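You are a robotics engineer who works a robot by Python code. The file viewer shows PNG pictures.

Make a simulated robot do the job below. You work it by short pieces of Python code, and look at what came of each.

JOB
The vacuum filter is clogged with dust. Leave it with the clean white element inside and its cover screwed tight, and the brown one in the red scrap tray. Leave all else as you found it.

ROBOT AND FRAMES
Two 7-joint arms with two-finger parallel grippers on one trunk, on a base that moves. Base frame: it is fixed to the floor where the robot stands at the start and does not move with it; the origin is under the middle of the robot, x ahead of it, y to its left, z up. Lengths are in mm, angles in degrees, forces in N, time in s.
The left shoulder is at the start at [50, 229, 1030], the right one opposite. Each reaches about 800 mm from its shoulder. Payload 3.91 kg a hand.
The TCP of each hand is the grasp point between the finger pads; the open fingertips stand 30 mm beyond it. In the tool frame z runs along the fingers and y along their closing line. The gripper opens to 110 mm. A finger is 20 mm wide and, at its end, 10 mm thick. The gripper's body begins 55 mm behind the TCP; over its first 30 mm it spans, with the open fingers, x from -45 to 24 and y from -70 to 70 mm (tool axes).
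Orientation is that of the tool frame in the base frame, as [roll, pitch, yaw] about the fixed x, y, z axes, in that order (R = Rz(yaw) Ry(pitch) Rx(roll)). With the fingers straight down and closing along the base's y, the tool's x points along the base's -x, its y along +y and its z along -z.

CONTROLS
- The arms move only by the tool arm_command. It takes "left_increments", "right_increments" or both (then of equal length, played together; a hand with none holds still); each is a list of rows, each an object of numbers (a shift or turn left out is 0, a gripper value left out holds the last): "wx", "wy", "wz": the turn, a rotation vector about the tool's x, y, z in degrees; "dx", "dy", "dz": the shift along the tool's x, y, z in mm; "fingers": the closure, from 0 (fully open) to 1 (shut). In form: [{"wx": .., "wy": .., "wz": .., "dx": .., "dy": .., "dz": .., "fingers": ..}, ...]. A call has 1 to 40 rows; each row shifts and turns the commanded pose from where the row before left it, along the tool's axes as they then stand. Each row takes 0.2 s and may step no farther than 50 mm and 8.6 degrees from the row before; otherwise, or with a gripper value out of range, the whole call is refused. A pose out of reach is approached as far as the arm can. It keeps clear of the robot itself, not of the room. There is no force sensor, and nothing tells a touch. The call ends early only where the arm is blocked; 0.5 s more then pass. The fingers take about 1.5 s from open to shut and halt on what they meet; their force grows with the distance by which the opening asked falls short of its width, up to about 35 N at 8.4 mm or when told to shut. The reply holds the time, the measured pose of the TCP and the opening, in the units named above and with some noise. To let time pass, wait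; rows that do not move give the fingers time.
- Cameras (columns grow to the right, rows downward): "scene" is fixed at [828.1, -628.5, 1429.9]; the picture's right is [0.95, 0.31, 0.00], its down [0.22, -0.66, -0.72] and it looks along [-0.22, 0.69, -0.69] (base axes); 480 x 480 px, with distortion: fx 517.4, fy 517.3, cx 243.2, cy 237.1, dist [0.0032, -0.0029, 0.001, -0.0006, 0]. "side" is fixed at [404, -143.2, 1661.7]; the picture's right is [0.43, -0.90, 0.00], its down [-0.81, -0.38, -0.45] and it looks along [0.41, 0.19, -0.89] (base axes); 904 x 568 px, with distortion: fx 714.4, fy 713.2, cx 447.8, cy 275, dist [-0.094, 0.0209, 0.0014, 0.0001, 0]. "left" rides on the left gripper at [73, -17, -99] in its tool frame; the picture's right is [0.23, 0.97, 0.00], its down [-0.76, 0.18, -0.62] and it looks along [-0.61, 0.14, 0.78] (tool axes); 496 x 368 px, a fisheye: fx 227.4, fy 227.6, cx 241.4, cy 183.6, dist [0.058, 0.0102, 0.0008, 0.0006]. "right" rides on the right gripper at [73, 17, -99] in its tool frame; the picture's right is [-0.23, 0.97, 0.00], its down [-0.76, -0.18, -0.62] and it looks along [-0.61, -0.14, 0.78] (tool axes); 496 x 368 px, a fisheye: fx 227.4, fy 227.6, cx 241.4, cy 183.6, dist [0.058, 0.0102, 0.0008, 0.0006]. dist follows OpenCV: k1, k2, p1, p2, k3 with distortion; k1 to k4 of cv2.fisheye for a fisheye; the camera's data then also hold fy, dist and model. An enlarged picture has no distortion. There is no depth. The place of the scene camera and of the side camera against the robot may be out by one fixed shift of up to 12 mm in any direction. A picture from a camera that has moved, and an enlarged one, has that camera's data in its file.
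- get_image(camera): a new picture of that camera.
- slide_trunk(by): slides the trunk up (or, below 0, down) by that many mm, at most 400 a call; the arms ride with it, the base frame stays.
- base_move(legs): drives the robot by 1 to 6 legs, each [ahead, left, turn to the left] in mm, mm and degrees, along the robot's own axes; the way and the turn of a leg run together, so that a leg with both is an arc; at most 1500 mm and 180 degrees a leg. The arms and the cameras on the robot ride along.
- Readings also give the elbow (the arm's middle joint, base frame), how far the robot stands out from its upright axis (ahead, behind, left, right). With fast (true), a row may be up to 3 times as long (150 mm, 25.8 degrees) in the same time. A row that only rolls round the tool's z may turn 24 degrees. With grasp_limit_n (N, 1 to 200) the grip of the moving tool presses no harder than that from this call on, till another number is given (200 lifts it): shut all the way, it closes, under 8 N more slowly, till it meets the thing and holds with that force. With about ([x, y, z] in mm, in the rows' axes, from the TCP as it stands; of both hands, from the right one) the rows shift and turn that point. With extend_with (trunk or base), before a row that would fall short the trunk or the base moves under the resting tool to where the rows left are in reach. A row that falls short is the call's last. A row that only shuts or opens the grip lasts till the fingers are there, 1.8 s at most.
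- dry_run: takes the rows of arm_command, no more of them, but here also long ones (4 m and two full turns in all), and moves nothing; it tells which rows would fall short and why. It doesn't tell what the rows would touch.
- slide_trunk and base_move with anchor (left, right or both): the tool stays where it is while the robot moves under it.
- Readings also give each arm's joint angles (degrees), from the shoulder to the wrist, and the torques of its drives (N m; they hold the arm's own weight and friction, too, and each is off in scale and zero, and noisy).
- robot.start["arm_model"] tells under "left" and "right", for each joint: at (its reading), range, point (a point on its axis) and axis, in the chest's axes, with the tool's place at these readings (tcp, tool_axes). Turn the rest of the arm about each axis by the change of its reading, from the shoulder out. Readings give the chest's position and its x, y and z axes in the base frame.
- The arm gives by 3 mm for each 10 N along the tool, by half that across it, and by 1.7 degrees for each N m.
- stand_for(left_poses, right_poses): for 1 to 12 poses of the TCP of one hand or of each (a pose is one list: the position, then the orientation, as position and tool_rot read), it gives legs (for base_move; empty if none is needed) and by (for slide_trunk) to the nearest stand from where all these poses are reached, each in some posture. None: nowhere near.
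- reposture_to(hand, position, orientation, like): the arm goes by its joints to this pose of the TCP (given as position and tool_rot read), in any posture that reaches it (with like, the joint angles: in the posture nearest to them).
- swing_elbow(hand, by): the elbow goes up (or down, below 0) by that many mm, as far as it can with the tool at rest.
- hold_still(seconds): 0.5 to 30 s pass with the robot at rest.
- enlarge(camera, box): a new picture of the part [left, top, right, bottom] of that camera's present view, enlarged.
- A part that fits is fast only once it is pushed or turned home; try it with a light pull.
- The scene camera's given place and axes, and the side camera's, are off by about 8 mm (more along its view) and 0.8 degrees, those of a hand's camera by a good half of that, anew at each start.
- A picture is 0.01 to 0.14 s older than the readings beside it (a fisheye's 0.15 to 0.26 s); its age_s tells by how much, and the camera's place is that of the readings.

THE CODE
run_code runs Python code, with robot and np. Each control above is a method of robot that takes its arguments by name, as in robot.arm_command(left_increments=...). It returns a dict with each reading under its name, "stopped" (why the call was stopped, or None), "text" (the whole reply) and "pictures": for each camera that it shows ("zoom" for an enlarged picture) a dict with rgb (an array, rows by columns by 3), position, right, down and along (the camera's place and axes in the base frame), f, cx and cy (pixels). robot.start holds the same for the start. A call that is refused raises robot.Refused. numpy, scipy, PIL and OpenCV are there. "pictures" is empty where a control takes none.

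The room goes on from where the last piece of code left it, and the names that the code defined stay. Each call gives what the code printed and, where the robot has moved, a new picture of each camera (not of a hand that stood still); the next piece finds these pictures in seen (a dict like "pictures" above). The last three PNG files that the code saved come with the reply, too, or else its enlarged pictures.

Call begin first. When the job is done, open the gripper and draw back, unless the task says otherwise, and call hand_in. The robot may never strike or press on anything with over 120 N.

Request:
begin()

```text
The code runs in /workdir/runs/start0.
t: 0.0
left_position: [524.0, 240.2, 991.0]
left_tool_rot: [-180.0, 0.0, -180.0]
left_opening: 110.1
left_joint angles: [95.4, 38.2, -70.4, 78.6, -90.2, 113.3, -138.9]
left_joint torques: [13.99, -0.56, 6.58, 1.55, -0.01, -0.11, 0.1]
left_elbow: [302.5, 407.3, 1061.5]
right_position: [527.7, -239.5, 1094.3]
right_tool_rot: [179.9, 0.0, 180.0]
right_opening: 110.1
right_joint angles: [116.2, 32.0, -86.6, 63.1, -77.0, 115.2, -145.2]
right_joint torques: [16.3, -2.18, 3.23, -0.41, -0.04, 0.24, -0.01]
right_elbow: [296.0, -376.7, 1150.7]
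trunk travel left (down, up): [-250.0, 253.0]
robot x, y, heading: [0.2, -1.2, -0.0]
stands out: [575.0, 295.0, 477.0, 439.0]
chest position: [-0.0, -0.1, 1030.6]
chest axes: [[1.0, 0.0, 0.0], [0.0, 1.0, 0.0], [0.0, 0.0, 1.0]]
at 0 s; pictures: scene, right, left, side
```

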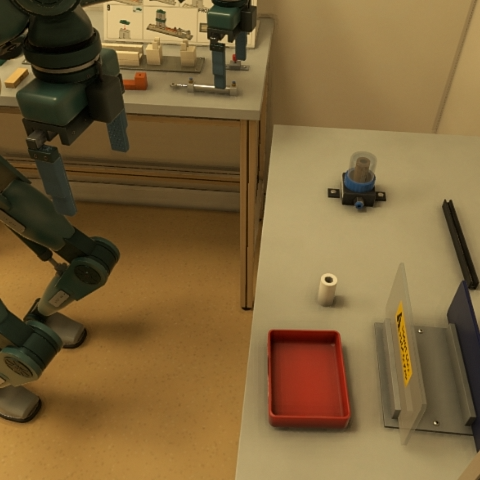

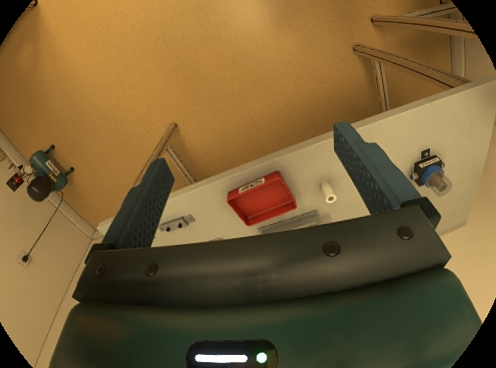

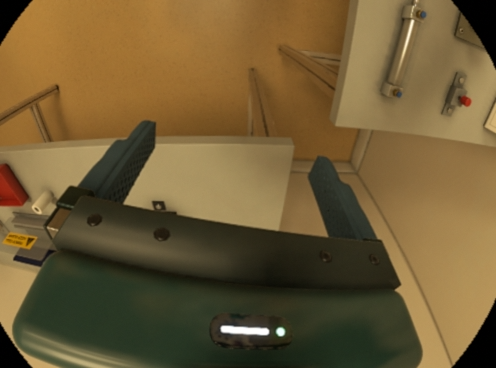

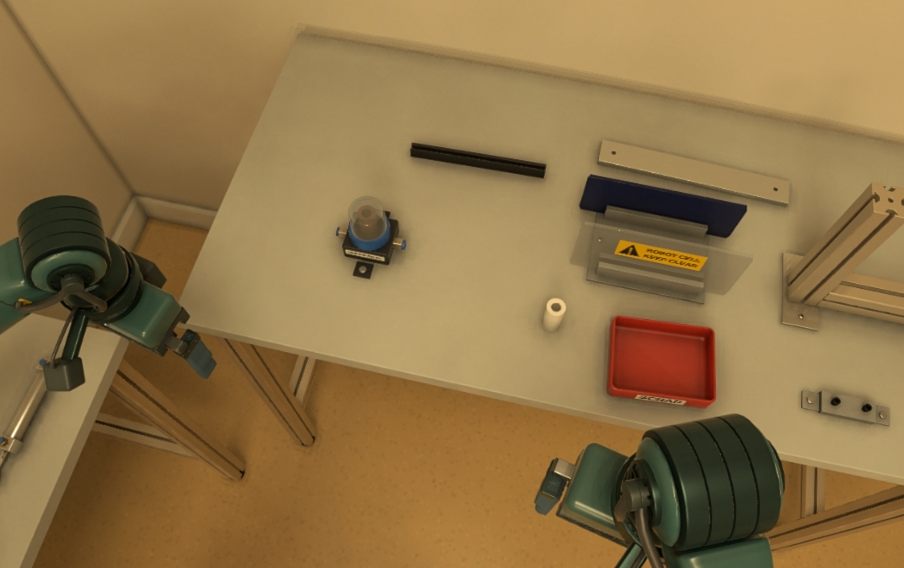

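```python
print(robot.start.keys())
print(robot.start['arm_model'])
for k,p in robot.start['pictures'].items():
    print(k,{a:b for a,b in p.items() if a!='rgb'})
from PIL import Image
r=robot.enlarge(camera='side',box=[310,180,430,300]); Image.fromarray(r['pictures']['zoom']['rgb']).save('a.png'); print({a:b for a,b in r['pictures']['zoom'].items() if a!='rgb'}, r['pictures']['zoom']['rgb'].shape)
r=robot.enlarge(camera='scene',box=[315,140,400,225]); Image.fromarray(r['pictures']['zoom']['rgb']).save('b.png')
r=robot.enlarge(camera='scene',box=[290,250,370,330]); Image.fromarray(r['pictures']['zoom']['rgb']).save('c.png')
```

```text
dict_keys(['stopped', 'text', 't', 'left_position', 'left_tool_rot', 'left_opening', 'left_joint angles', 'left_joint torques', 'left_elbow', 'right_position', 'right_tool_rot', 'right_opening', 'right_joint angles', 'right_joint torques', 'right_elbow', 'trunk travel left (down, up)', 'robot x, y, heading', 'stands out', 'chest position', 'chest axes', 'pictures', 'arm_model'])
{'left': {'at': [95.44, 38.22, -70.4, 78.56, -90.25, 113.35, -138.94], 'range': [[-66.0, 170.0], [-23.0, 147.0], [-147.0, 147.0], [2.0, 144.0], [-164.0, 164.0], [-115.0, 115.0], [-172.0, 172.0]], 'point': [[50.0, 164.6, 0.0], [50.0, 229.0, 0.0], [122.7, 286.5, 6.9], [303.4, 406.0, 30.9], [383.1, 363.2, 68.9], [524.3, 240.2, 149.7], [524.3, 240.2, 94.7]], 'axis': [[0.0, -1.0, 0.0], [-0.0949, 0.0, 0.9955], [-0.7821, -0.6186, -0.0745], [0.296, -0.2636, -0.9181], [-0.6925, 0.6028, -0.3963], [0.6566, 0.7543, -0.0002], [0.0001, 0.0001, 1.0]], 'slides': [False, False, False, False, False, False, False], 'tcp': [524.3, 240.2, -40.3], 'tool_axes': [[-1.0, -0.0003, 0.0001], [-0.0003, 1.0, -0.0001], [-0.0001, -0.0001, -1.0]]}, 'right': {'at': [116.2, 31.96, -86.56, 63.12, -76.95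, 115.16, -145.23], 'range': [[-66.0, 170.0], [-23.0, 147.0], [-147.0, 147.0], [2.0, 144.0], [-164.0, 164.0], [-115.0, 115.0], [-172.0, 172.0]], 'point': [[50.0, -164.6, 0.0], [50.0, -229.0, 0.0], [120.8, -278.2, 34.8], [294.9, -376.2, 121.9], [375.8, -343.7, 166.8], [527.5, -238.4, 253.6], [527.5, -238.4, 198.6]], 'axis': [[0.0, -1.0, 0.0], [0.4415, 0.0, -0.8973], [0.7612, -0.5294, 0.3746], [-0.4692, -0.0509, 0.8816], [0.7434, 0.5161, 0.4255], [-0.5703, 0.8214, 0.0], [0.0003, 0.0002, -1.0]], 'slides': [False, False, False, False, False, False, False], 'tcp': [527.5, -238.4, 63.6], 'tool_axes': [[-1.0, 0.0, -0.0003], [0.0, 1.0, 0.0002], [0.0003, 0.0002, -1.0]]}}
scene {'position': array([ 828.1, -628.5, 1429.9]), 'right': array([0.9505, 0.3106, 0.    ]), 'down': array([ 0.2152, -0.6587, -0.721 ]), 'along': array([-0.2239,  0.6853, -0.6929]), 'f': 517.4, 'cx': 243.2, 'cy': 237.1, 'fy': 517.3, 'dist': array([ 0.0032, -0.0029,  0.001 , -0.0006,  0.    ]), 'model': 'radial', 'age_s': 0.023}
right {'position': array([ 454.8, -221.1, 1192.4]), 'right': array([2.260e-01, 9.741e-01, 6.000e-04]), 'down': array([ 0.7615, -0.177 ,  0.6235]), 'along': array([ 0.6074, -0.1405, -0.7818]), 'f': 227.4, 'cx': 241.4, 'cy': 183.6, 'fy': 227.6, 'dist': array([0.058 , 0.0102, 0.0008, 0.0006]), 'model': 'fisheye', 'age_s': 0.205}
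left {'position': array([ 451.1,  223.9, 1090.2]), 'right': array([-2.299e-01,  9.732e-01, -9.000e-04]), 'down': array([0.7606, 0.1803, 0.6237]), 'along': array([ 0.6071,  0.1427, -0.7816]), 'f': 227.4, 'cx': 241.4, 'cy': 183.6, 'fy': 227.6, 'dist': array([0.058 , 0.0102, 0.0008, 0.0006]), 'model': 'fisheye', 'age_s': 0.233}
side {'position': array([ 404. , -143.2, 1661.7]), 'right': array([ 0.4283, -0.9037,  0.    ]), 'down': array([-0.8057, -0.3818, -0.4528]), 'along': array([ 0.4092,  0.1939, -0.8916]), 'f': 714.4, 'cx': 447.8, 'cy': 275.0, 'fy': 713.2, 'dist': array([-0.094 ,  0.0209,  0.0014,  0.0001,  0.    ]), 'model': 'radial', 'age_s': 0.039}
{'position': array([ 404. , -143.2, 1661.7]), 'right': array([ 0.4283, -0.9037,  0.    ]), 'down': array([-0.8057, -0.3818, -0.4528]), 'along': array([ 0.4092,  0.1939, -0.8916]), 'f': 3371.7, 'cx': 820.9, 'cy': 452.0, 'age_s': 0.039} (571, 904, 3)
at 0 s; pictures: a.png, b.png, c.png
```

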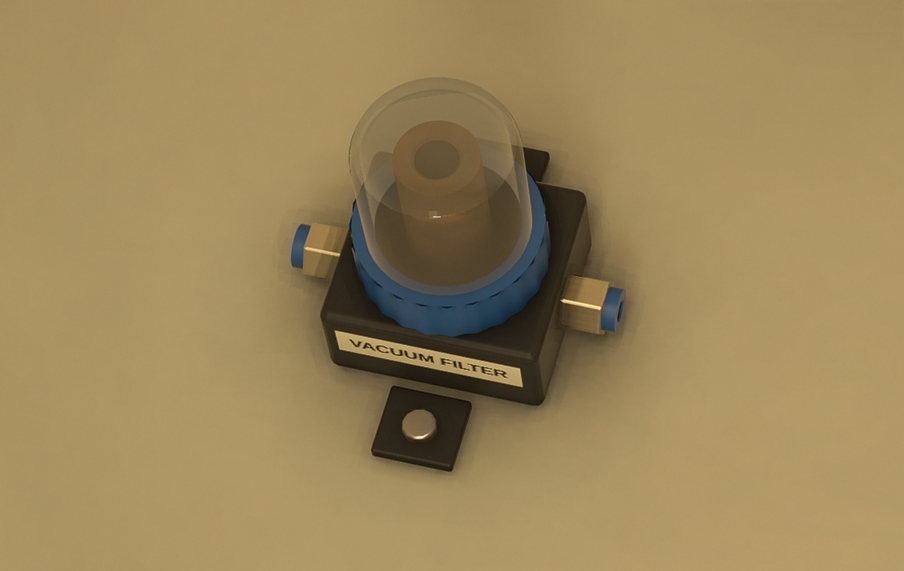

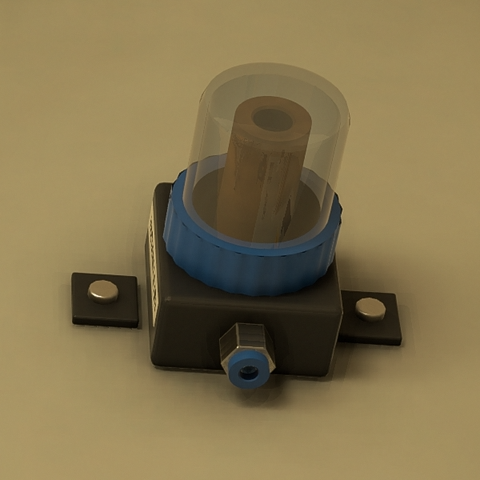

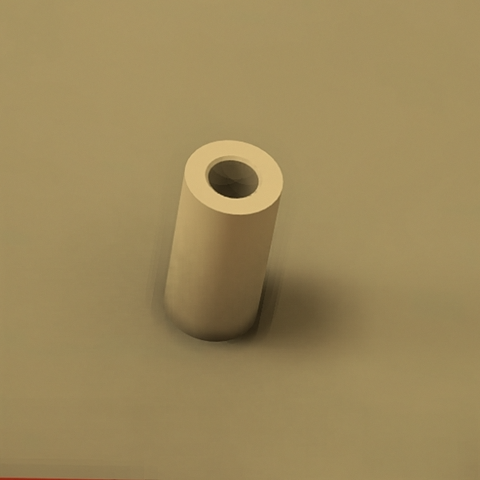

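```python
import cv2
from scipy.spatial.transform import Rotation as Rot
def ray(p,u,v):
    f=p['f']; fy=p.get('fy',f)
    K=np.array([[f,0,p['cx']],[0,fy,p['cy']],[0,0,1.]])
    m=p.get('model')
    pt=np.array([[[u,v]]],float)
    if m=='fisheye': n=cv2.fisheye.undistortPoints(pt,K,np.array(p['dist'],float))[0,0]
    elif m=='radial': n=cv2.undistortPoints(pt,K,np.array(p['dist'],float))[0,0]
    else: n=np.array([(u-p['cx'])/f,(v-p['cy'])/fy])
    d=n[0]*np.array(p['right'])+n[1]*np.array(p['down'])+np.array(p['along'])
    return np.array(p['position'],float),d/np.linalg.norm(d)
def proj(p,X):
    X=np.atleast_2d(np.array(X,float))-np.array(p['position'])
    c=np.stack([X@np.array(p['right']),X@np.array(p['down']),X@np.array(p['along'])],1)
    f=p['f']; fy=p.get('fy',f)
    K=np.array([[f,0,p['cx']],[0,fy,p['cy']],[0,0,1.]])
    m=p.get('model')
    if m=='fisheye': return cv2.fisheye.projectPoints(c[None],np.zeros(3),np.zeros(3),K,np.array(p['dist'],float))[0][0]
    d=np.array(p['dist'],float) if m=='radial' else np.zeros(5)
    return cv2.projectPoints(c,np.zeros(3),np.zeros(3),K,d)[0][:,0]
def tri(rays):
    A=np.zeros((3,3));b=np.zeros(3)
    for o,d in rays:
        M=np.eye(3)-np.outer(d,d);A+=M;b+=M@o
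    X=np.linalg.solve(A,b)
    return X,[np.linalg.norm(np.cross(X-o,d)) for o,d in rays]
def onz(r,z):
    o,d=r; return o+d*(z-o[2])/d[2]
def zoom(cam,box,name=None):
    p=robot.enlarge(camera=cam,box=box)['pictures']['zoom']
    if name: Image.fromarray(p['rgb']).save(name)
    return p
zs=zoom('side',[310,180,430,300]); zc=zoom('scene',[315,140,400,225]); zw=zoom('scene',[290,250,370,330]); zw2=zoom('side',[510,275,600,345],'a.png')
print('bolt front',tri([ray(zs,419,424),ray(zc,103,291)]))
print('elem top',tri([ray(zs,437,159),ray(zc,272,120)]))
print('port R',tri([ray(zs,620,312),ray(zc,248,373)]))
print('tab corners',tri([ray(zs,372,452),ray(zc,72,273)]),tri([ray(zs,453,466),ray(zc,72,320)]))
S=robot.start['pictures']
print('white top',tri([ray(S['side'],556,306),ray(zw,233,177)]))
print('tray',tri([ray(S['side'],613,317),ray(S['scene'],338,331)]),tri([ray(S['side'],715,328),ray(S['scene'],350,420)]),tri([ray(S['side'],608,393),ray(S['scene'],268,331)]),tri([ray(S['side'],715,404),ray(S['scene'],269,419)]))
print('table corner',tri([ray(S['side'],174,320),ray(S['scene'],274,125)]))
```

```text
bolt front (array([752.13247462, 147.44879556, 816.69751775]), [np.float64(0.9369365778838306), np.float64(0.9369365778838531)])
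elem top (array([795.22001366, 156.50701058, 889.3125852 ]), [np.float64(1.0894047142691325), np.float64(1.089404714269054)])
port R (array([804.94847326, 110.11291936, 824.95620933]), [np.float64(1.0509802067637393), np.float64(1.050980206763589)])
tab corners (array([739.84460111, 156.13772967, 814.52993664]), [np.float64(1.281669835939345), np.float64(1.281669835939582)]) (array([745.24534936, 133.15397435, 813.88861266]), [np.float64(0.5051923480379008), np.float64(0.5051923480379636)])
white top (array([ 791.24952278, -108.0167915 ,  857.16217917]), [np.float64(0.45526266919270914), np.float64(0.4552626691927627)])
tray (array([ 820.08728045, -177.95483694,  833.6304273 ]), [np.float64(0.31405137432729296), np.float64(0.3140513743273501)]) (array([ 859.57088426, -302.43326036,  834.01801398]), [np.float64(1.4525124978397954), np.float64(1.4525124978397879)]) (array([ 725.41950142, -205.88912397,  828.95332718]), [np.float64(1.4127846047853352), np.float64(1.4127846047854253)]) (array([ 764.80813895, -330.6881017 ,  830.86971323]), [np.float64(0.7912760271076438), np.float64(0.791276027107791)])
table corner (array([581.90813743, 336.95508636, 816.22693341]), [np.float64(2.5002864830763203), np.float64(2.5002864830762483)])
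at 0 s; pictures: a.png
```

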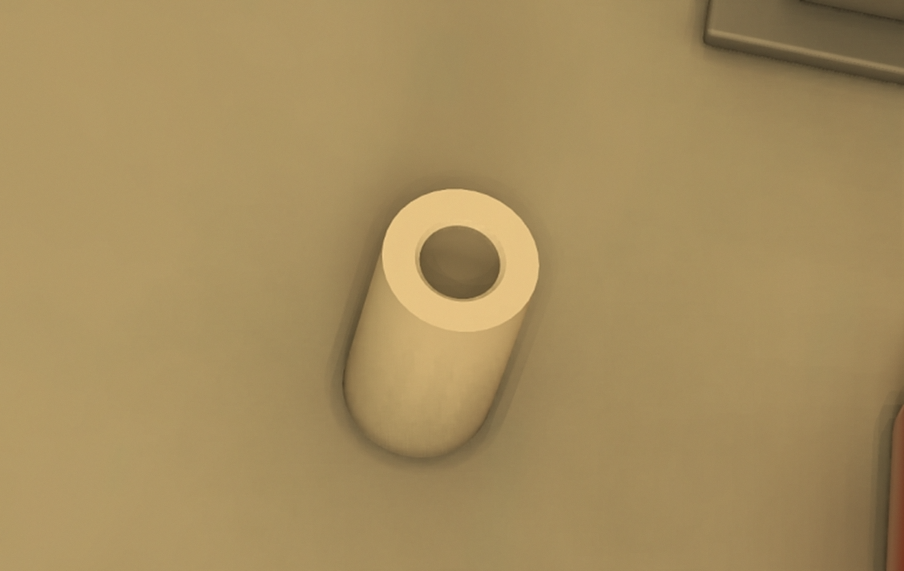

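```python
for uv in [(262,113),(0,106),(271,19)]: print(onz(ray(S['scene'],*uv),812))
for uv in [(127,343),(35,568),(174,320),(904,478),(300,31),(904,147)]: print(onz(ray(S['side'],*uv),812))
print(onz(ray(S['left'],334,124),812),onz(ray(S['left'],293,140),812))
print(tri([ray(S['left'],334,124),ray(S['scene'],262,111)]))
L=[[795,156,870,180,0,180],[795,156,980,180,0,180],[700,300,980,180,0,180]]
R=[[795,156,880,180,0,180],[795,156,980,180,0,180],[791,-108,840,180,0,180],[792,-254,840,180,0,180],[792,-254,980,180,0,180]]
print(robot.stand_for(left_poses=L,right_poses=R))
print(robot.stand_for(left_poses=L))
print(robot.stand_for(right_poses=R))
```

```text
[541.66400326 387.46428058 812.        ]
[-49.79926964 227.25536666 812.        ]
[409.15926797 929.50540964 812.        ]
[526.59038726 375.21633507 812.        ]
[251.0521241  307.92379553 812.        ]
[580.62450488 337.58223013 812.        ]
[ 781.64182821 -575.93177691  812.        ]
[1097.88537113  454.94797454  812.        ]
[1294.71958418 -497.00233964  812.        ]
[536.63935461 373.92482574 812.        ] [575.48666274 326.54209552 812.        ]
(array([539.72533289, 374.48628358, 819.94720304]), [np.float64(6.3746441794249105), np.float64(6.374644179425077)])
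{'stopped': None, 'text': 'legs: [[375.0, 75.0, 0.0]]\nby: 100.0', 'legs': [[375.0, 75.0, 0.0]], 'by': 100.0, 'pictures': {}}
{'stopped': None, 'text': 'legs: [[300.0, 0.0, 0.0]]\nby: 0.0', 'legs': [[300.0, 0.0, 0.0]], 'by': 0.0, 'pictures': {}}
{'stopped': None, 'text': 'legs: [[375.0, 75.0, 0.0]]\nby: 100.0', 'legs': [[375.0, 75.0, 0.0]], 'by': 100.0, 'pictures': {}}
at 0 s; pictures: scene, side
```

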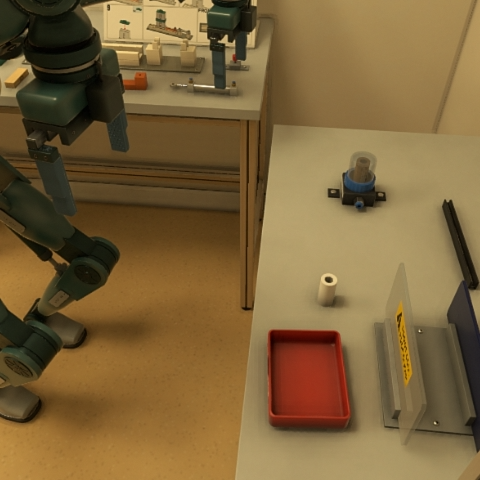

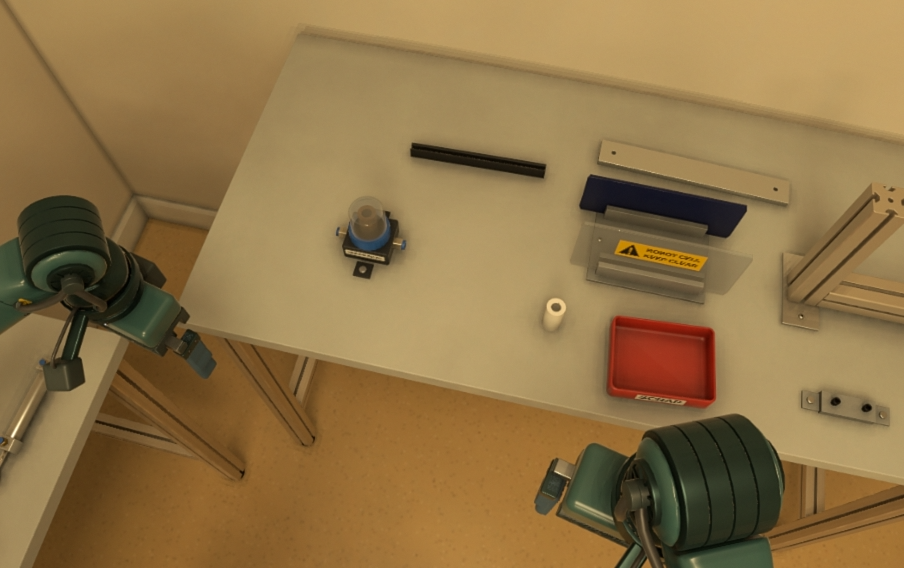

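```python
r=robot.slide_trunk(by=100); print(r['text'])
r=robot.base_move(legs=[[0,-60,0],[0,0,12.5],[340,-41,0]]); print(r['text'])
```

```text
t: 1.8
left_position: [524.8, 241.2, 1088.0]
left_tool_rot: [-180.0, 0.0, -180.0]
left_opening: 110.1
left_joint angles: [95.7, 38.2, -70.6, 78.3, -90.1, 113.4, -139.1]
left_joint torques: [14.17, -1.07, 6.51, 1.64, 0.08, -0.04, 0.09]
left_elbow: [302.2, 406.5, 1157.8]
right_position: [528.0, -238.7, 1192.5]
right_tool_rot: [179.9, 0.0, 180.0]
right_opening: 110.1
right_joint angles: [116.3, 31.8, -86.5, 62.9, -76.9, 115.3, -145.3]
right_joint torques: [16.97, -2.34, 3.38, -0.3, 0.04, 0.31, -0.08]
right_elbow: [296.9, -375.3, 1249.8]
trunk travel left (down, up): [-350.0, 153.0]
robot x, y, heading: [0.2, -1.2, -0.0]
stands out: [575.0, 295.0, 477.0, 438.0]
chest position: [-0.2, 1.4, 1129.3]
chest axes: [[1.0, 0.0, -0.0002], [0.0, 1.0, 0.0], [0.0002, 0.0, 1.0]]
t: 5.9
left_position: [802.2, 323.7, 1089.1]
left_tool_rot: [180.0, 0.0, -167.2]
left_opening: 110.1
left_joint angles: [95.8, 38.2, -70.5, 78.3, -90.1, 113.4, -139.1]
left_joint torques: [13.47, 0.24, 6.3, 1.62, 0.03, -0.18, 0.07]
left_elbow: [552.9, 434.8, 1163.3]
right_position: [910.6, -141.2, 1193.4]
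right_tool_rot: [180.0, 0.0, -167.4]
right_opening: 110.1
right_joint angles: [116.3, 31.8, -86.5, 62.8, -76.9, 115.3, -145.3]
right_joint torques: [16.33, -1.76, 3.22, -0.47, 0.08, 0.25, -0.05]
right_elbow: [712.4, -324.2, 1249.4]
trunk travel left (down, up): [-348.0, 155.0]
robot x, y, heading: [343.4, -24.9, 12.7]
stands out: [575.0, 295.0, 476.0, 438.0]
chest position: [343.9, -25.8, 1127.5]
chest axes: [[0.9754, 0.2206, -0.0003], [-0.2206, 0.9754, 0.0], [0.0003, 0.0001, 1.0]]
at 6 s; pictures: scene, right, left, side
```

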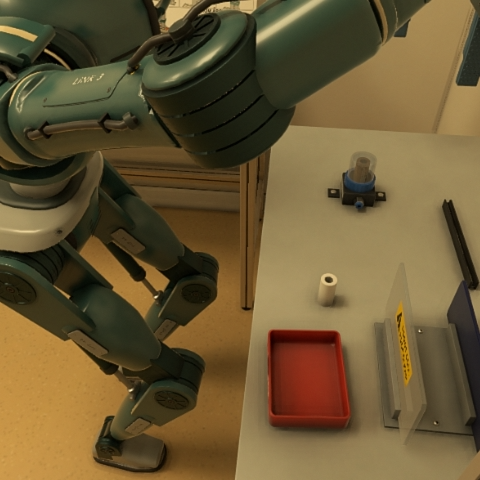

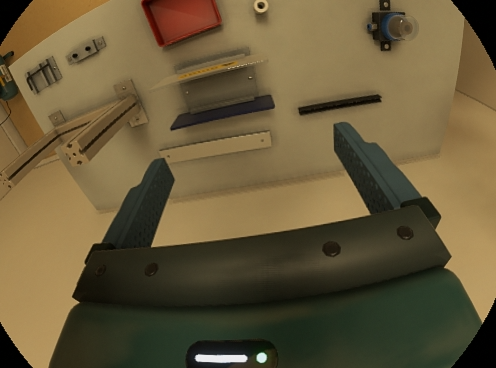

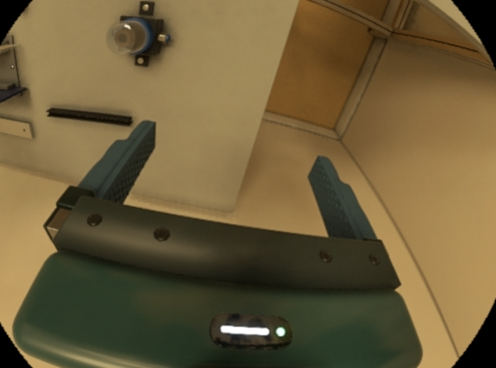

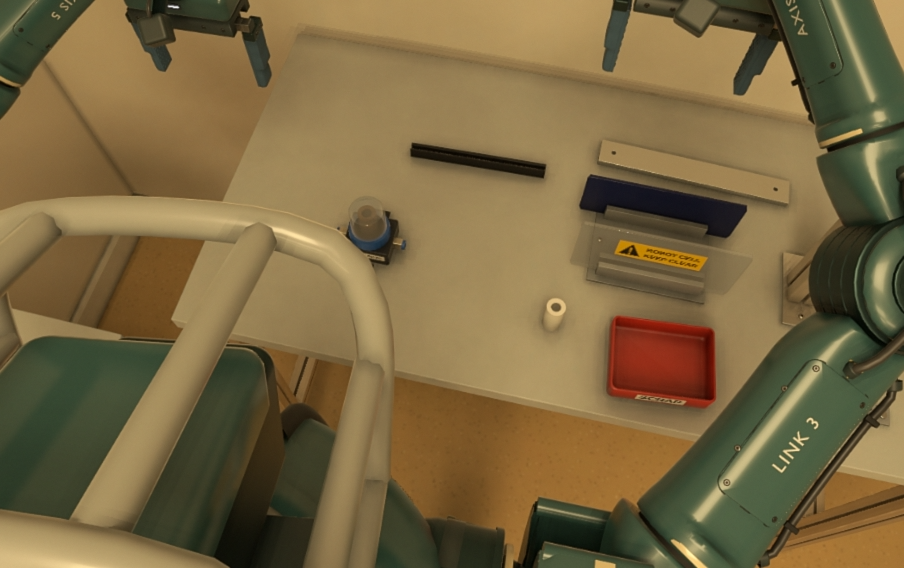

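```python
last=r
def upd(r):
    global last
    if 'left_position' in r: last=r
    return r
def pose(h):
    return np.array(last[h+'_position'],float),Rot.from_euler('xyz',last[h+'_tool_rot'],degrees=True)
def Rd(yaw,tilt=0):
    # fingers down; yaw=0 -> tool x along -x. tilt about tool y
    return Rot.from_euler('z',yaw,degrees=True)*Rot.from_euler('xyz',[180,0,180],degrees=True)*Rot.from_euler('y',tilt,degrees=True)
def rows_to(p0,R0,p1,R1,step=25,astep=6,n=None):
    rv=(R0.inv()*R1).as_rotvec(degrees=True)
    d=np.array(p1,float)-p0
    n=n or max(1,int(np.ceil(max(np.linalg.norm(d)/step,np.linalg.norm(rv)/astep))))
    rows=[];R=R0
    for i in range(n):
        dl=R.inv().apply(d/n); w=rv/n
        rows.append(dict(dx=float(dl[0]),dy=float(dl[1]),dz=float(dl[2]),wx=float(w[0]),wy=float(w[1]),wz=float(w[2])))
        R=R*Rot.from_rotvec(w,degrees=True)
    return rows
def brief(h):
    print(h,'t',last['t'],'p',last[h+'_position'],'rot',last[h+'_tool_rot'],'open',last[h+'_opening'],'q',last[h+'_joint angles'],'tq',last[h+'_joint torques'],'STOP' if last['stopped'] else '',last['stopped'] or '')
def cmd(h,rows,**kw):
    for i in range(0,len(rows),40):
        r=upd(robot.arm_command(**{h+'_increments':rows[i:i+40]},**kw))
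        if r['stopped']: print(r['text']); break
    return r
def move(h,p1,R1=None,step=25,astep=6,show=True,**kw):
    p0,R0=pose(h)
    if R1 is None: R1=R0
    r=cmd(h,rows_to(p0,R0,p1,R1,step,astep),**kw)
    if show: brief(h)
    return r
def dry(h,wps):
    p0,R0=pose(h); rows=[]
    for p1,R1 in wps:
        rows+=rows_to(p0,R0,p1,R1,100,30); p0=np.array(p1,float);R0=R1
    r=robot.dry_run(**{h+'_increments':rows}); print(len(rows),r['text']); return r
F=np.array([795,156,0.])
dry('left',[([795,156,980],Rd(12.7)),([795,156,865],Rd(12.7))])
dry('left',[([795,156,980],Rd(12.7)),([795,156,865],Rd(12.7))]+[([795,156,865],Rd(12.7+30*i)) for i in range(1,12)])
dry('left',[([795,156,980],Rd(12.7)),([795,156,865],Rd(12.7))]+[([795,156,865],Rd(12.7-30*i)) for i in range(1,12)])
dry('right',[([791,-108,980],Rd(12.7)),([791,-108,845],Rd(12.7)),([791,-108,980],Rd(12.7)),([795,156,980],Rd(12.7)),([795,156,875],Rd(12.7))])
zl=zoom('left',[95,0,185,70],'a.png'); zr=zoom('right',[350,0,440,66],'b.png')
```

```text
5 every row is in reach
22 left hand would fall short: row 21, 22 (row 21: joint 6, 7 at its end (1 is at the shoulder); short by 1.0 mm and 13.0 degrees; another posture of the arm reaches the last pose; with extend_with the robot looks for a place from which the rows are in reach)
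22 left hand would fall short: row 9, 10, 11, 12, 13, 14, 15, 16, 17 (row 9: joint 7 at its end (1 is at the shoulder); short by 1.0 mm and 31.0 degrees; another posture of the arm reaches the last pose; with extend_with the robot looks for a place from which the rows are in reach)
12 every row is in reach
at 6 s; pictures: scene, side, a.png, b.png
```

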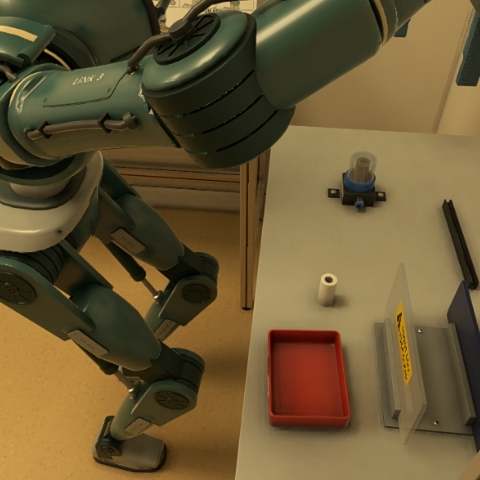

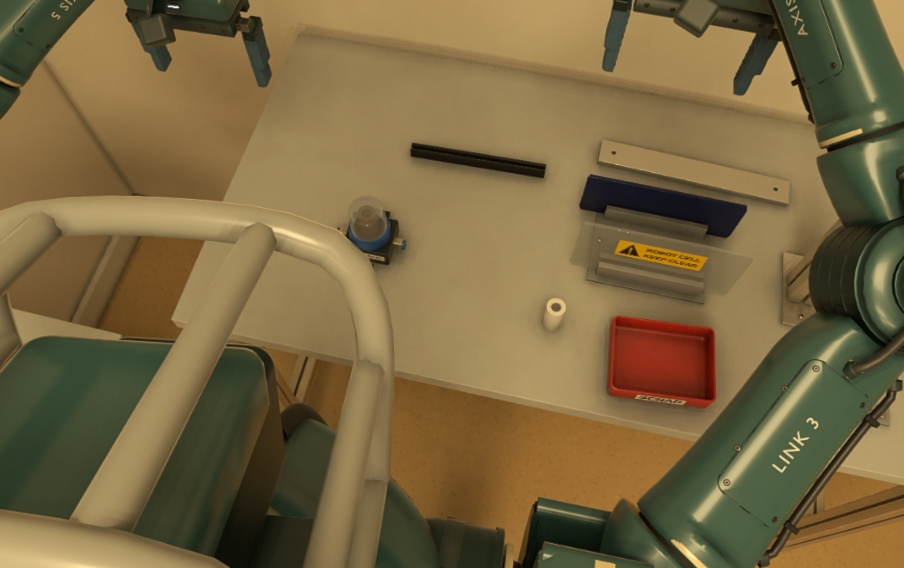

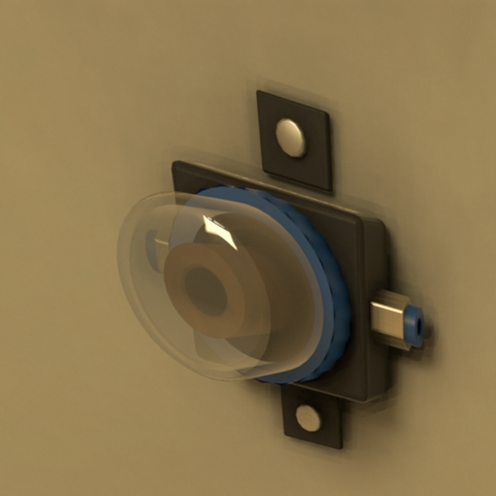

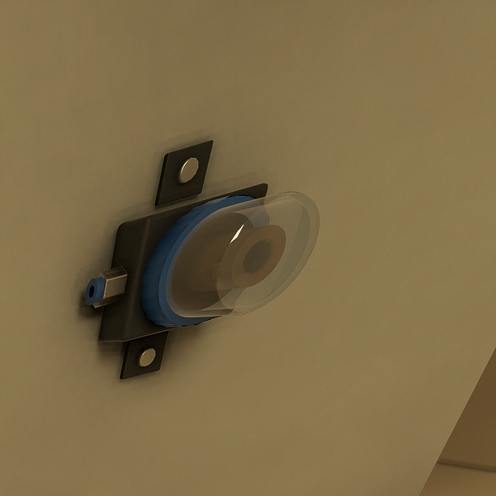

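```python
print(tri([ray(zl,290,137),ray(zr,189,169)]),tri([ray(zl,308,418),ray(zr,148,357)]),tri([ray(zl,205,290),ray(zr,258,256)]))
move('left',[795,156,1000],Rd(12.7))
move('left',[795,156,960],Rd(12.7))
def zoomat(cam,X,half,name=None):
    p=robot.get_image(camera=cam)['pictures'][cam]
    u,v=proj(p,X)[0]; H,W=p['rgb'].shape[:2]
    u=min(max(u,half),W-half); v=min(max(v,half),H-half)
    z=zoom(cam,[int(u-half),int(v-half),int(u+half),int(v+half)],name)
    return z
VL=[]
z=zoomat('left',[795,156,850],80,'a.png'); VL.append((z,pose('left')))
print({a:b for a,b in z.items() if a!='rgb'})
```

```text
(array([762.19927932, 146.89179302, 816.57793912]), [np.float64(0.5418235343842612), np.float64(0.5418235343842345)]) (array([846.29768989, 165.13882721, 817.17262814]), [np.float64(1.7458563255171353), np.float64(1.7458563255172128)]) (array([803.86375884, 156.03631127, 887.76334839]), [np.float64(1.083602259742279), np.float64(1.0836022597421564)])
left t 8.0 p [795.5, 155.7, 1002.1] rot [180.0, 0.0, -167.2] open 110.1 q [94.4, 24.7, -84.8, 89.9, -86.0, 97.0, -114.4] tq [13.55, 0.12, 7.22, 1.8, 0.09, -0.15, 0.07]  
left t 8.8 p [795.7, 156.9, 961.8] rot [180.0, 0.0, -167.2] open 110.1 q [90.7, 25.2, -86.9, 90.8, -89.3, 93.4, -114.3] tq [13.51, 0.44, 7.16, 2.0, -0.06, -0.18, 0.15]  
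{'position': array([ 727.4,  124.4, 1061.3]), 'right': array([-0.4363,  0.8998, -0.0013]), 'down': array([0.7034, 0.3419, 0.6231]), 'along': array([ 0.5611,  0.271 , -0.7822]), 'f': 589.2, 'cx': 252.5, 'cy': 486.1, 'age_s': 0.225}
at 9 s; pictures: scene, left, side, a.png
```

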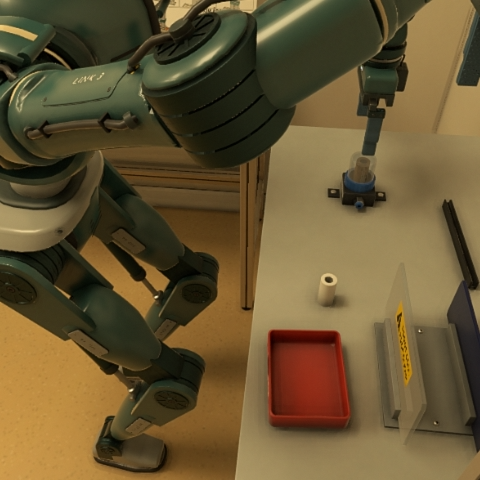

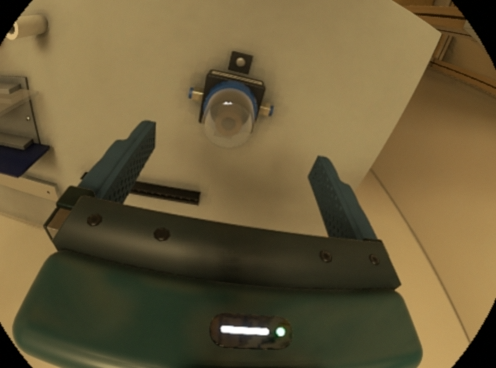

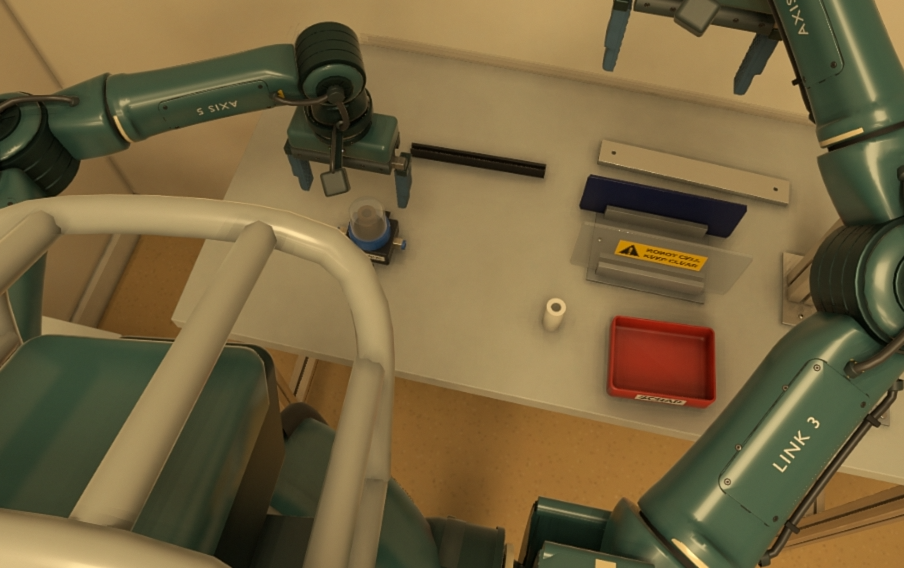

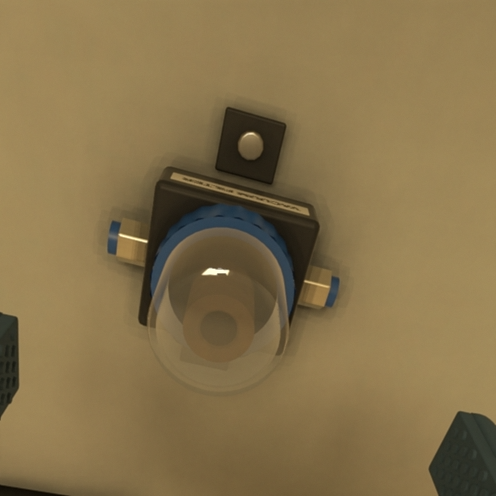

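```python
for i in range(4):
    r=upd(robot.hold_still(seconds=0.5)); brief('left')
def roll(h,deg,rate=15,dz=0,**kw):
    # deg>0: counter-clockwise seen from above (fingers down)
    n=int(np.ceil(abs(deg)/rate))
    if dz==0: rows=[dict(wz=-deg/n)]*n
    else:
        n=max(n,int(np.ceil(abs(deg)/8.5))); rows=[dict(wz=-deg/n,dz=-dz/n)]*n
    r=cmd(h,rows,**kw); brief(h); return r
for i,nm in enumerate('abc'):
    roll('left',90 if i<2 else 80)
    upd(robot.hold_still(seconds=0.5))
    z=zoomat('left',[800,156,850],80,nm+'.png'); VL.append((z,pose('left')))
```

```text
left t 9.3 p [795.4, 156.7, 961.7] rot [180.0, 0.0, -167.2] open 110.1 q [90.7, 25.2, -86.9, 90.9, -89.3, 93.4, -114.3] tq [13.8, 0.22, 7.25, 1.33, 0.05, -0.13, 0.1]  
left t 9.8 p [795.4, 156.8, 961.8] rot [180.0, 0.0, -167.2] open 110.1 q [90.7, 25.2, -86.9, 90.9, -89.3, 93.4, -114.3] tq [13.91, -0.21, 6.94, 1.67, 0.04, -0.19, 0.09]  
left t 10.3 p [795.4, 156.8, 961.8] rot [180.0, 0.0, -167.2] open 110.1 q [90.7, 25.2, -86.9, 90.9, -89.3, 93.4, -114.3] tq [14.15, -0.27, 6.9, 1.2, 0.05, -0.15, 0.12]  
left t 10.8 p [795.4, 156.7, 961.8] rot [180.0, 0.0, -167.2] open 110.1 q [90.7, 25.2, -86.9, 90.9, -89.3, 93.4, -114.3] tq [13.61, 0.19, 7.15, 1.84, 0.02, -0.14, 0.07]  
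left t 12.6 p [794.2, 156.8, 959.1] rot [179.8, 0.0, -77.2] open 110.1 q [90.5, 25.3, -87.5, 90.8, -89.3, 92.8, -24.4] tq [14.04, -0.71, 7.28, 1.66, 0.03, -0.15, 0.11]  
left t 14.8 p [794.9, 156.6, 958.1] rot [179.9, 0.3, 12.8] open 110.1 q [92.0, 25.5, -89.3, 91.0, -88.0, 91.6, 65.6] tq [14.75, -0.32, 7.39, 1.75, 0.02, -0.12, 0.11]  
left t 17.0 p [794.7, 156.5, 958.3] rot [179.9, 0.2, 92.8] open 110.1 q [92.0, 25.7, -89.3, 91.5, -88.1, 91.3, 145.8] tq [14.1, 0.48, 7.06, 1.71, 0.02, -0.12, 0.1]
at 17 s; pictures: scene, left, side, a.png, b.png, c.png
```

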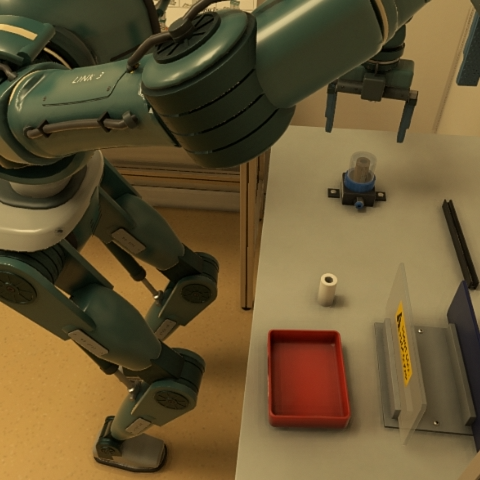

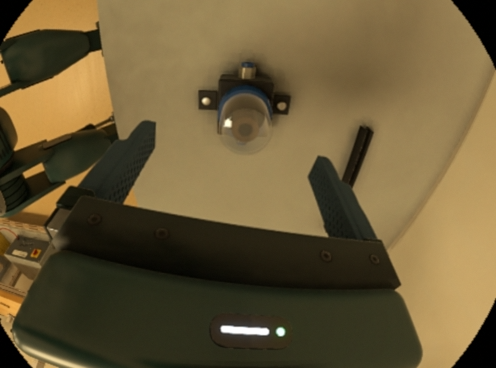

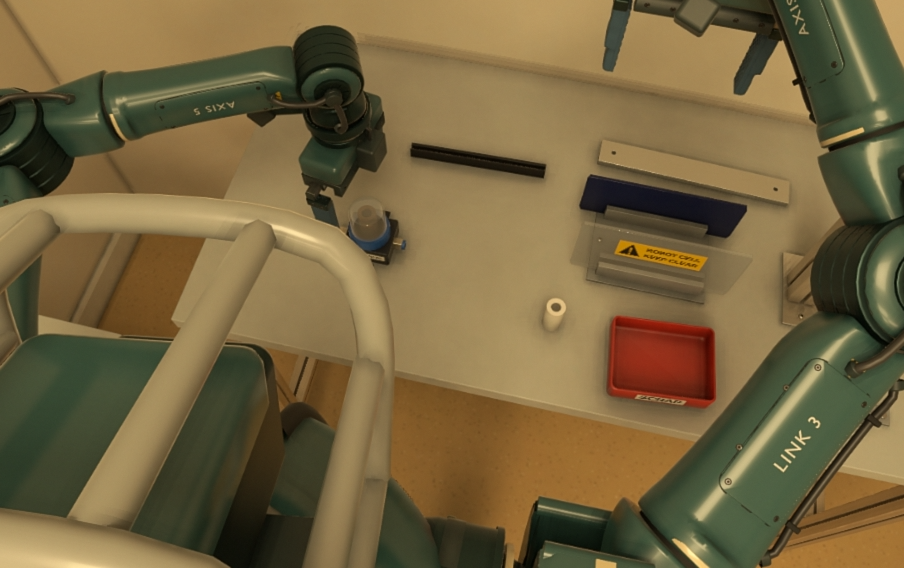

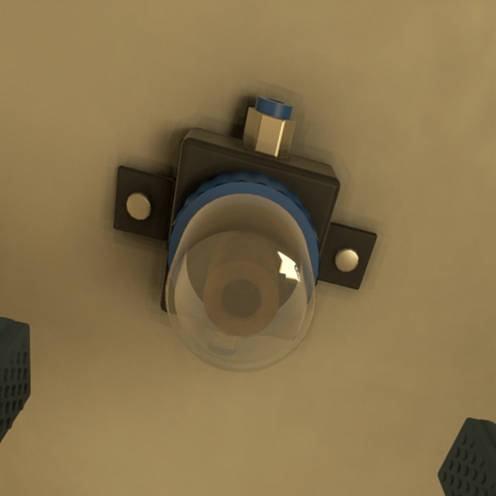

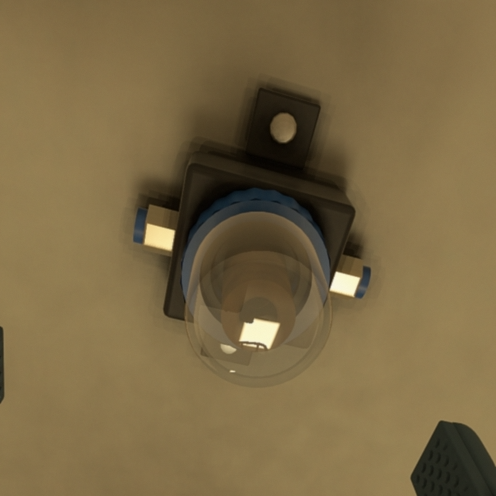

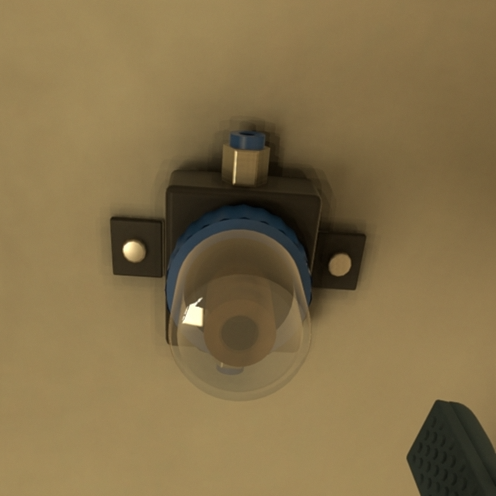

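```python
from scipy.optimize import least_squares
def corr(p,x):
    # x: 3 shift (cam axes, mm), 3 rot (cam axes, deg)
    M=np.stack([p['right'],p['down'],p['along']],1)
    M2=M@Rot.from_rotvec(x[3:6],degrees=True).as_matrix()
    q=dict(p); q['position']=np.array(p['position'])+M@x[:3]; q['right'],q['down'],q['along']=M2[:,0],M2[:,1],M2[:,2]
    return q
obs=[(VL[0][0],'f',250,145),(VL[0][0],'e',219,328),
(VL[1][0],'b',138,206),(VL[1][0],'f',346,260),(VL[1][0],'e',241,298),
(VL[2][0],'b',283,127),(VL[2][0],'e',259,314),
(VL[3][0],'f',134,251),(VL[3][0],'b',339,264),(VL[3][0],'e',239,333),
(zl,'f',290,137),(zl,'b',308,418),(zl,'e',205,290)]
def ba(obs,init):
    names=list(init)
    def res(x):
        out=list(x[:3]/3.0)+list(x[3:6]/0.4)
        for p,n,u,v in obs:
            i=6+3*names.index(n); X=x[i:i+3]
            o,d=ray(corr(p,x[:6]),u,v)
            out+=list(np.cross(X-o,d)/0.4)
        return np.array(out)
    s=least_squares(res,np.concatenate([np.zeros(6)]+[np.array(init[n],float) for n in names]))
    cov=np.linalg.inv(s.jac.T@s.jac); sd=np.sqrt(np.diag(cov))
    print('cam',s.x[:6].round(2),sd[:6].round(2))
    for k,n in enumerate(names): print(n,s.x[6+3*k:9+3*k].round(2),sd[6+3*k:9+3*k].round(2))
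    print('res mm',(np.linalg.norm(s.fun[6:].reshape(-1,3),axis=1)*0.4).round(2))
    return s.x[:6],{n:s.x[6+3*k:9+3*k] for k,n in enumerate(names)}
CL,PT=ba(obs,dict(f=[760,147,816],b=[846,165,816],e=[803,156,888]))
print((PT['f']+PT['b'])/2)
```

```text
cam [ 1.85 -1.69 -1.1   0.19  0.32 -0.13] [0.78 2.08 2.45 0.22 0.21 0.11]
f [759.44 141.12 798.19] [0.26 0.28 3.27]
b [846.96 159.79 796.37] [0.33 0.26 3.32]
e [802.98 150.5  871.95] [0.2  0.22 3.19]
res mm [0.49 0.82 0.3  0.35 0.26 0.44 0.58 0.33 0.52 0.89 0.06 0.12 0.  ]
[803.20256449 150.45225877 797.27796052]
at 17 s; pictures: none, as the robot has not moved
```

```python
roll('left',-260)
def settle(t=0.5): upd(robot.hold_still(seconds=t))
ims=[]
for p,R in [([860,30,960],Rd(12.7)),([800,270,960],Rd(12.7)),([700,130,950],Rd(12.7)),([790,150,950],Rd(12.7,-25))]:
    move('left',p,R); settle()
    z=zoomat('left',[803,150,835],70); VL.append((z,pose('left'))); ims.append(z['rgb'])
print([i.shape for i in ims])
Image.fromarray(np.vstack([np.hstack(ims[:2]),np.hstack(ims[2:])])).save('a.png')
```

```text
left t 21.6 p [796.8, 156.2, 959.7] rot [179.9, -0.1, -167.6] open 110.1 q [90.6, 25.1, -87.4, 90.7, -89.4, 93.0, -114.8] tq [13.83, 0.21, 7.29, 1.73, 0.01, -0.16, 0.07]  
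left t 23.2 p [856.4, 28.6, 959.7] rot [-179.9, 0.1, -166.8] open 110.1 q [91.1, -1.6, -87.7, 61.7, -90.1, 92.5, -116.3] tq [14.87, -0.3, 6.51, 1.64, 0.1, -0.1, 0.08]  
left t 26.2 p [802.8, 273.8, 959.6] rot [-180.0, -0.2, -167.6] open 110.1 q [90.1, 38.4, -86.6, 87.9, -89.9, 93.6, -130.8] tq [14.16, 0.25, 6.78, 1.67, -0.03, -0.06, 0.17]  
left t 28.8 p [701.9, 128.5, 951.1] rot [-179.9, 0.1, -167.4] open 110.1 q [90.5, 30.2, -87.9, 113.5, -88.7, 91.8, -96.9] tq [11.67, -0.43, 6.95, 1.45, 0.0, -0.09, 0.16]  
left t 30.8 p [790.1, 149.8, 951.5] rot [-179.7, 25.0, -167.4] open 110.1 q [91.7, 30.4, -92.6, 111.6, -114.1, 84.1, -97.1] tq [12.4, -0.09, 7.0, 2.06, -0.45, -0.19, 0.11]  
[(496, 496, 3), (496, 496, 3), (496, 496, 3), (496, 496, 3)]
at 31 s; pictures: scene, left, side, a.png
```

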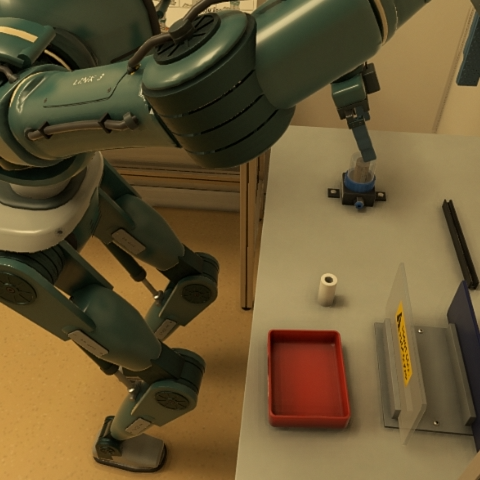

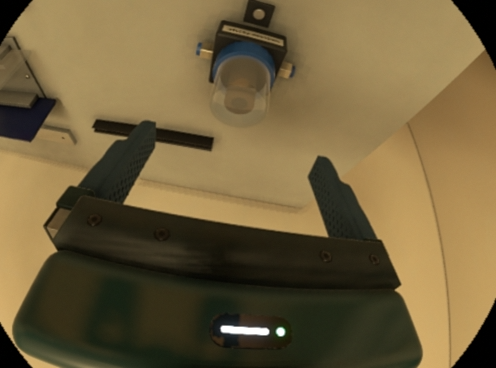

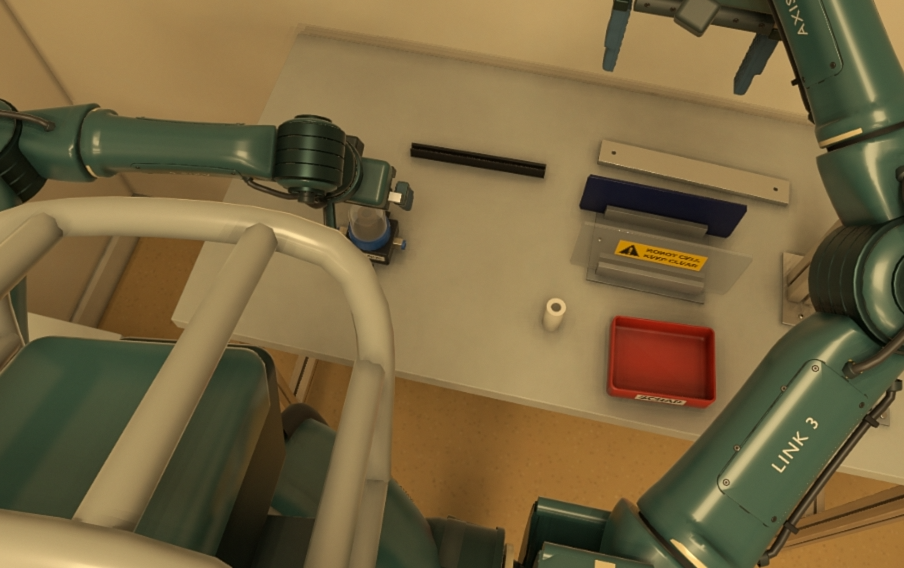

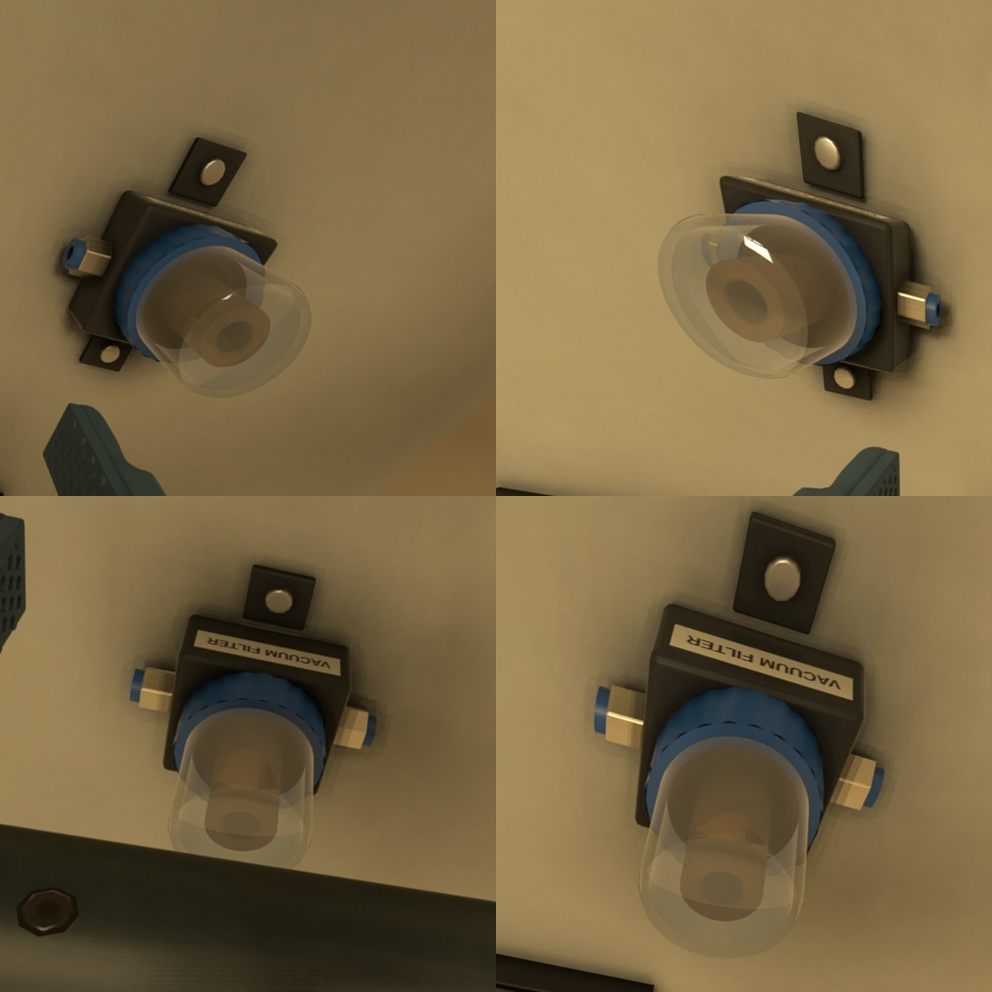

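```python
obs+= [(VL[4][0],'f',213,171),(VL[4][0],'b',110,354),(VL[4][0],'e',236,336),
(VL[5][0],'f',827-496,152),(VL[5][0],'b',844-496,379),(VL[5][0],'e',744-496,299),
(VL[6][0],'f',278,602-496),(VL[6][0],'e',241,824-496),
(VL[7][0],'f',782-496,579-496),(VL[7][0],'e',721-496,888-496)]
CL,PT=ba(obs,PT)
print((PT['f']+PT['b'])/2)
# fixed cams: offset
Fx=np.array([*PT['e'][:2],0])
def circ(c,r,z,n=72):
    a=np.linspace(0,2*np.pi,n); return np.stack([c[0]+r*np.cos(a),c[1]+r*np.sin(a),np.full(n,z)],1)
def draw(p,curves,sc=2,cols=None):
    im=cv2.resize(p['rgb'],None,fx=sc,fy=sc,interpolation=cv2.INTER_CUBIC)
    cols=cols or [(255,0,0),(0,255,0),(0,255,255),(255,255,0),(255,0,255),(255,255,255),(255,128,0)]
    for i,c in enumerate(curves):
        uv=(proj(p,c)+0.5)*sc-0.5
        for q in uv: cv2.circle(im,(int(round(q[0])),int(round(q[1]))),1,cols[i%len(cols)],-1)
    return im
ze=PT['e'][2]
cs=[circ(Fx,12.5,ze),circ(Fx,23,ze+8),circ(Fx,27.5,ze-31),circ(Fx,27.5,ze-47)]
Image.fromarray(np.hstack([draw(corr(VL[k][0],CL),cs) for k in (5,7)])).save('a.png')
```

```text
cam [ 3.75  5.09 -4.46  0.55 -0.17 -0.13] [0.39 0.7  0.61 0.1  0.09 0.05]
f [759.7  141.29 809.28] [0.18 0.17 0.81]
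b [845.84 159.59 808.31] [0.19 0.19 0.91]
e [802.6  150.62 882.47] [0.16 0.15 0.79]
res mm [0.89 1.21 0.48 0.73 0.09 0.44 0.78 0.28 0.76 0.8  0.58 0.72 0.99 0.76
 0.42 0.44 1.   0.78 1.   0.83 1.   0.95 0.89]
[802.77148073 150.44191398 808.79512848]
at 31 s; pictures: a.png
```

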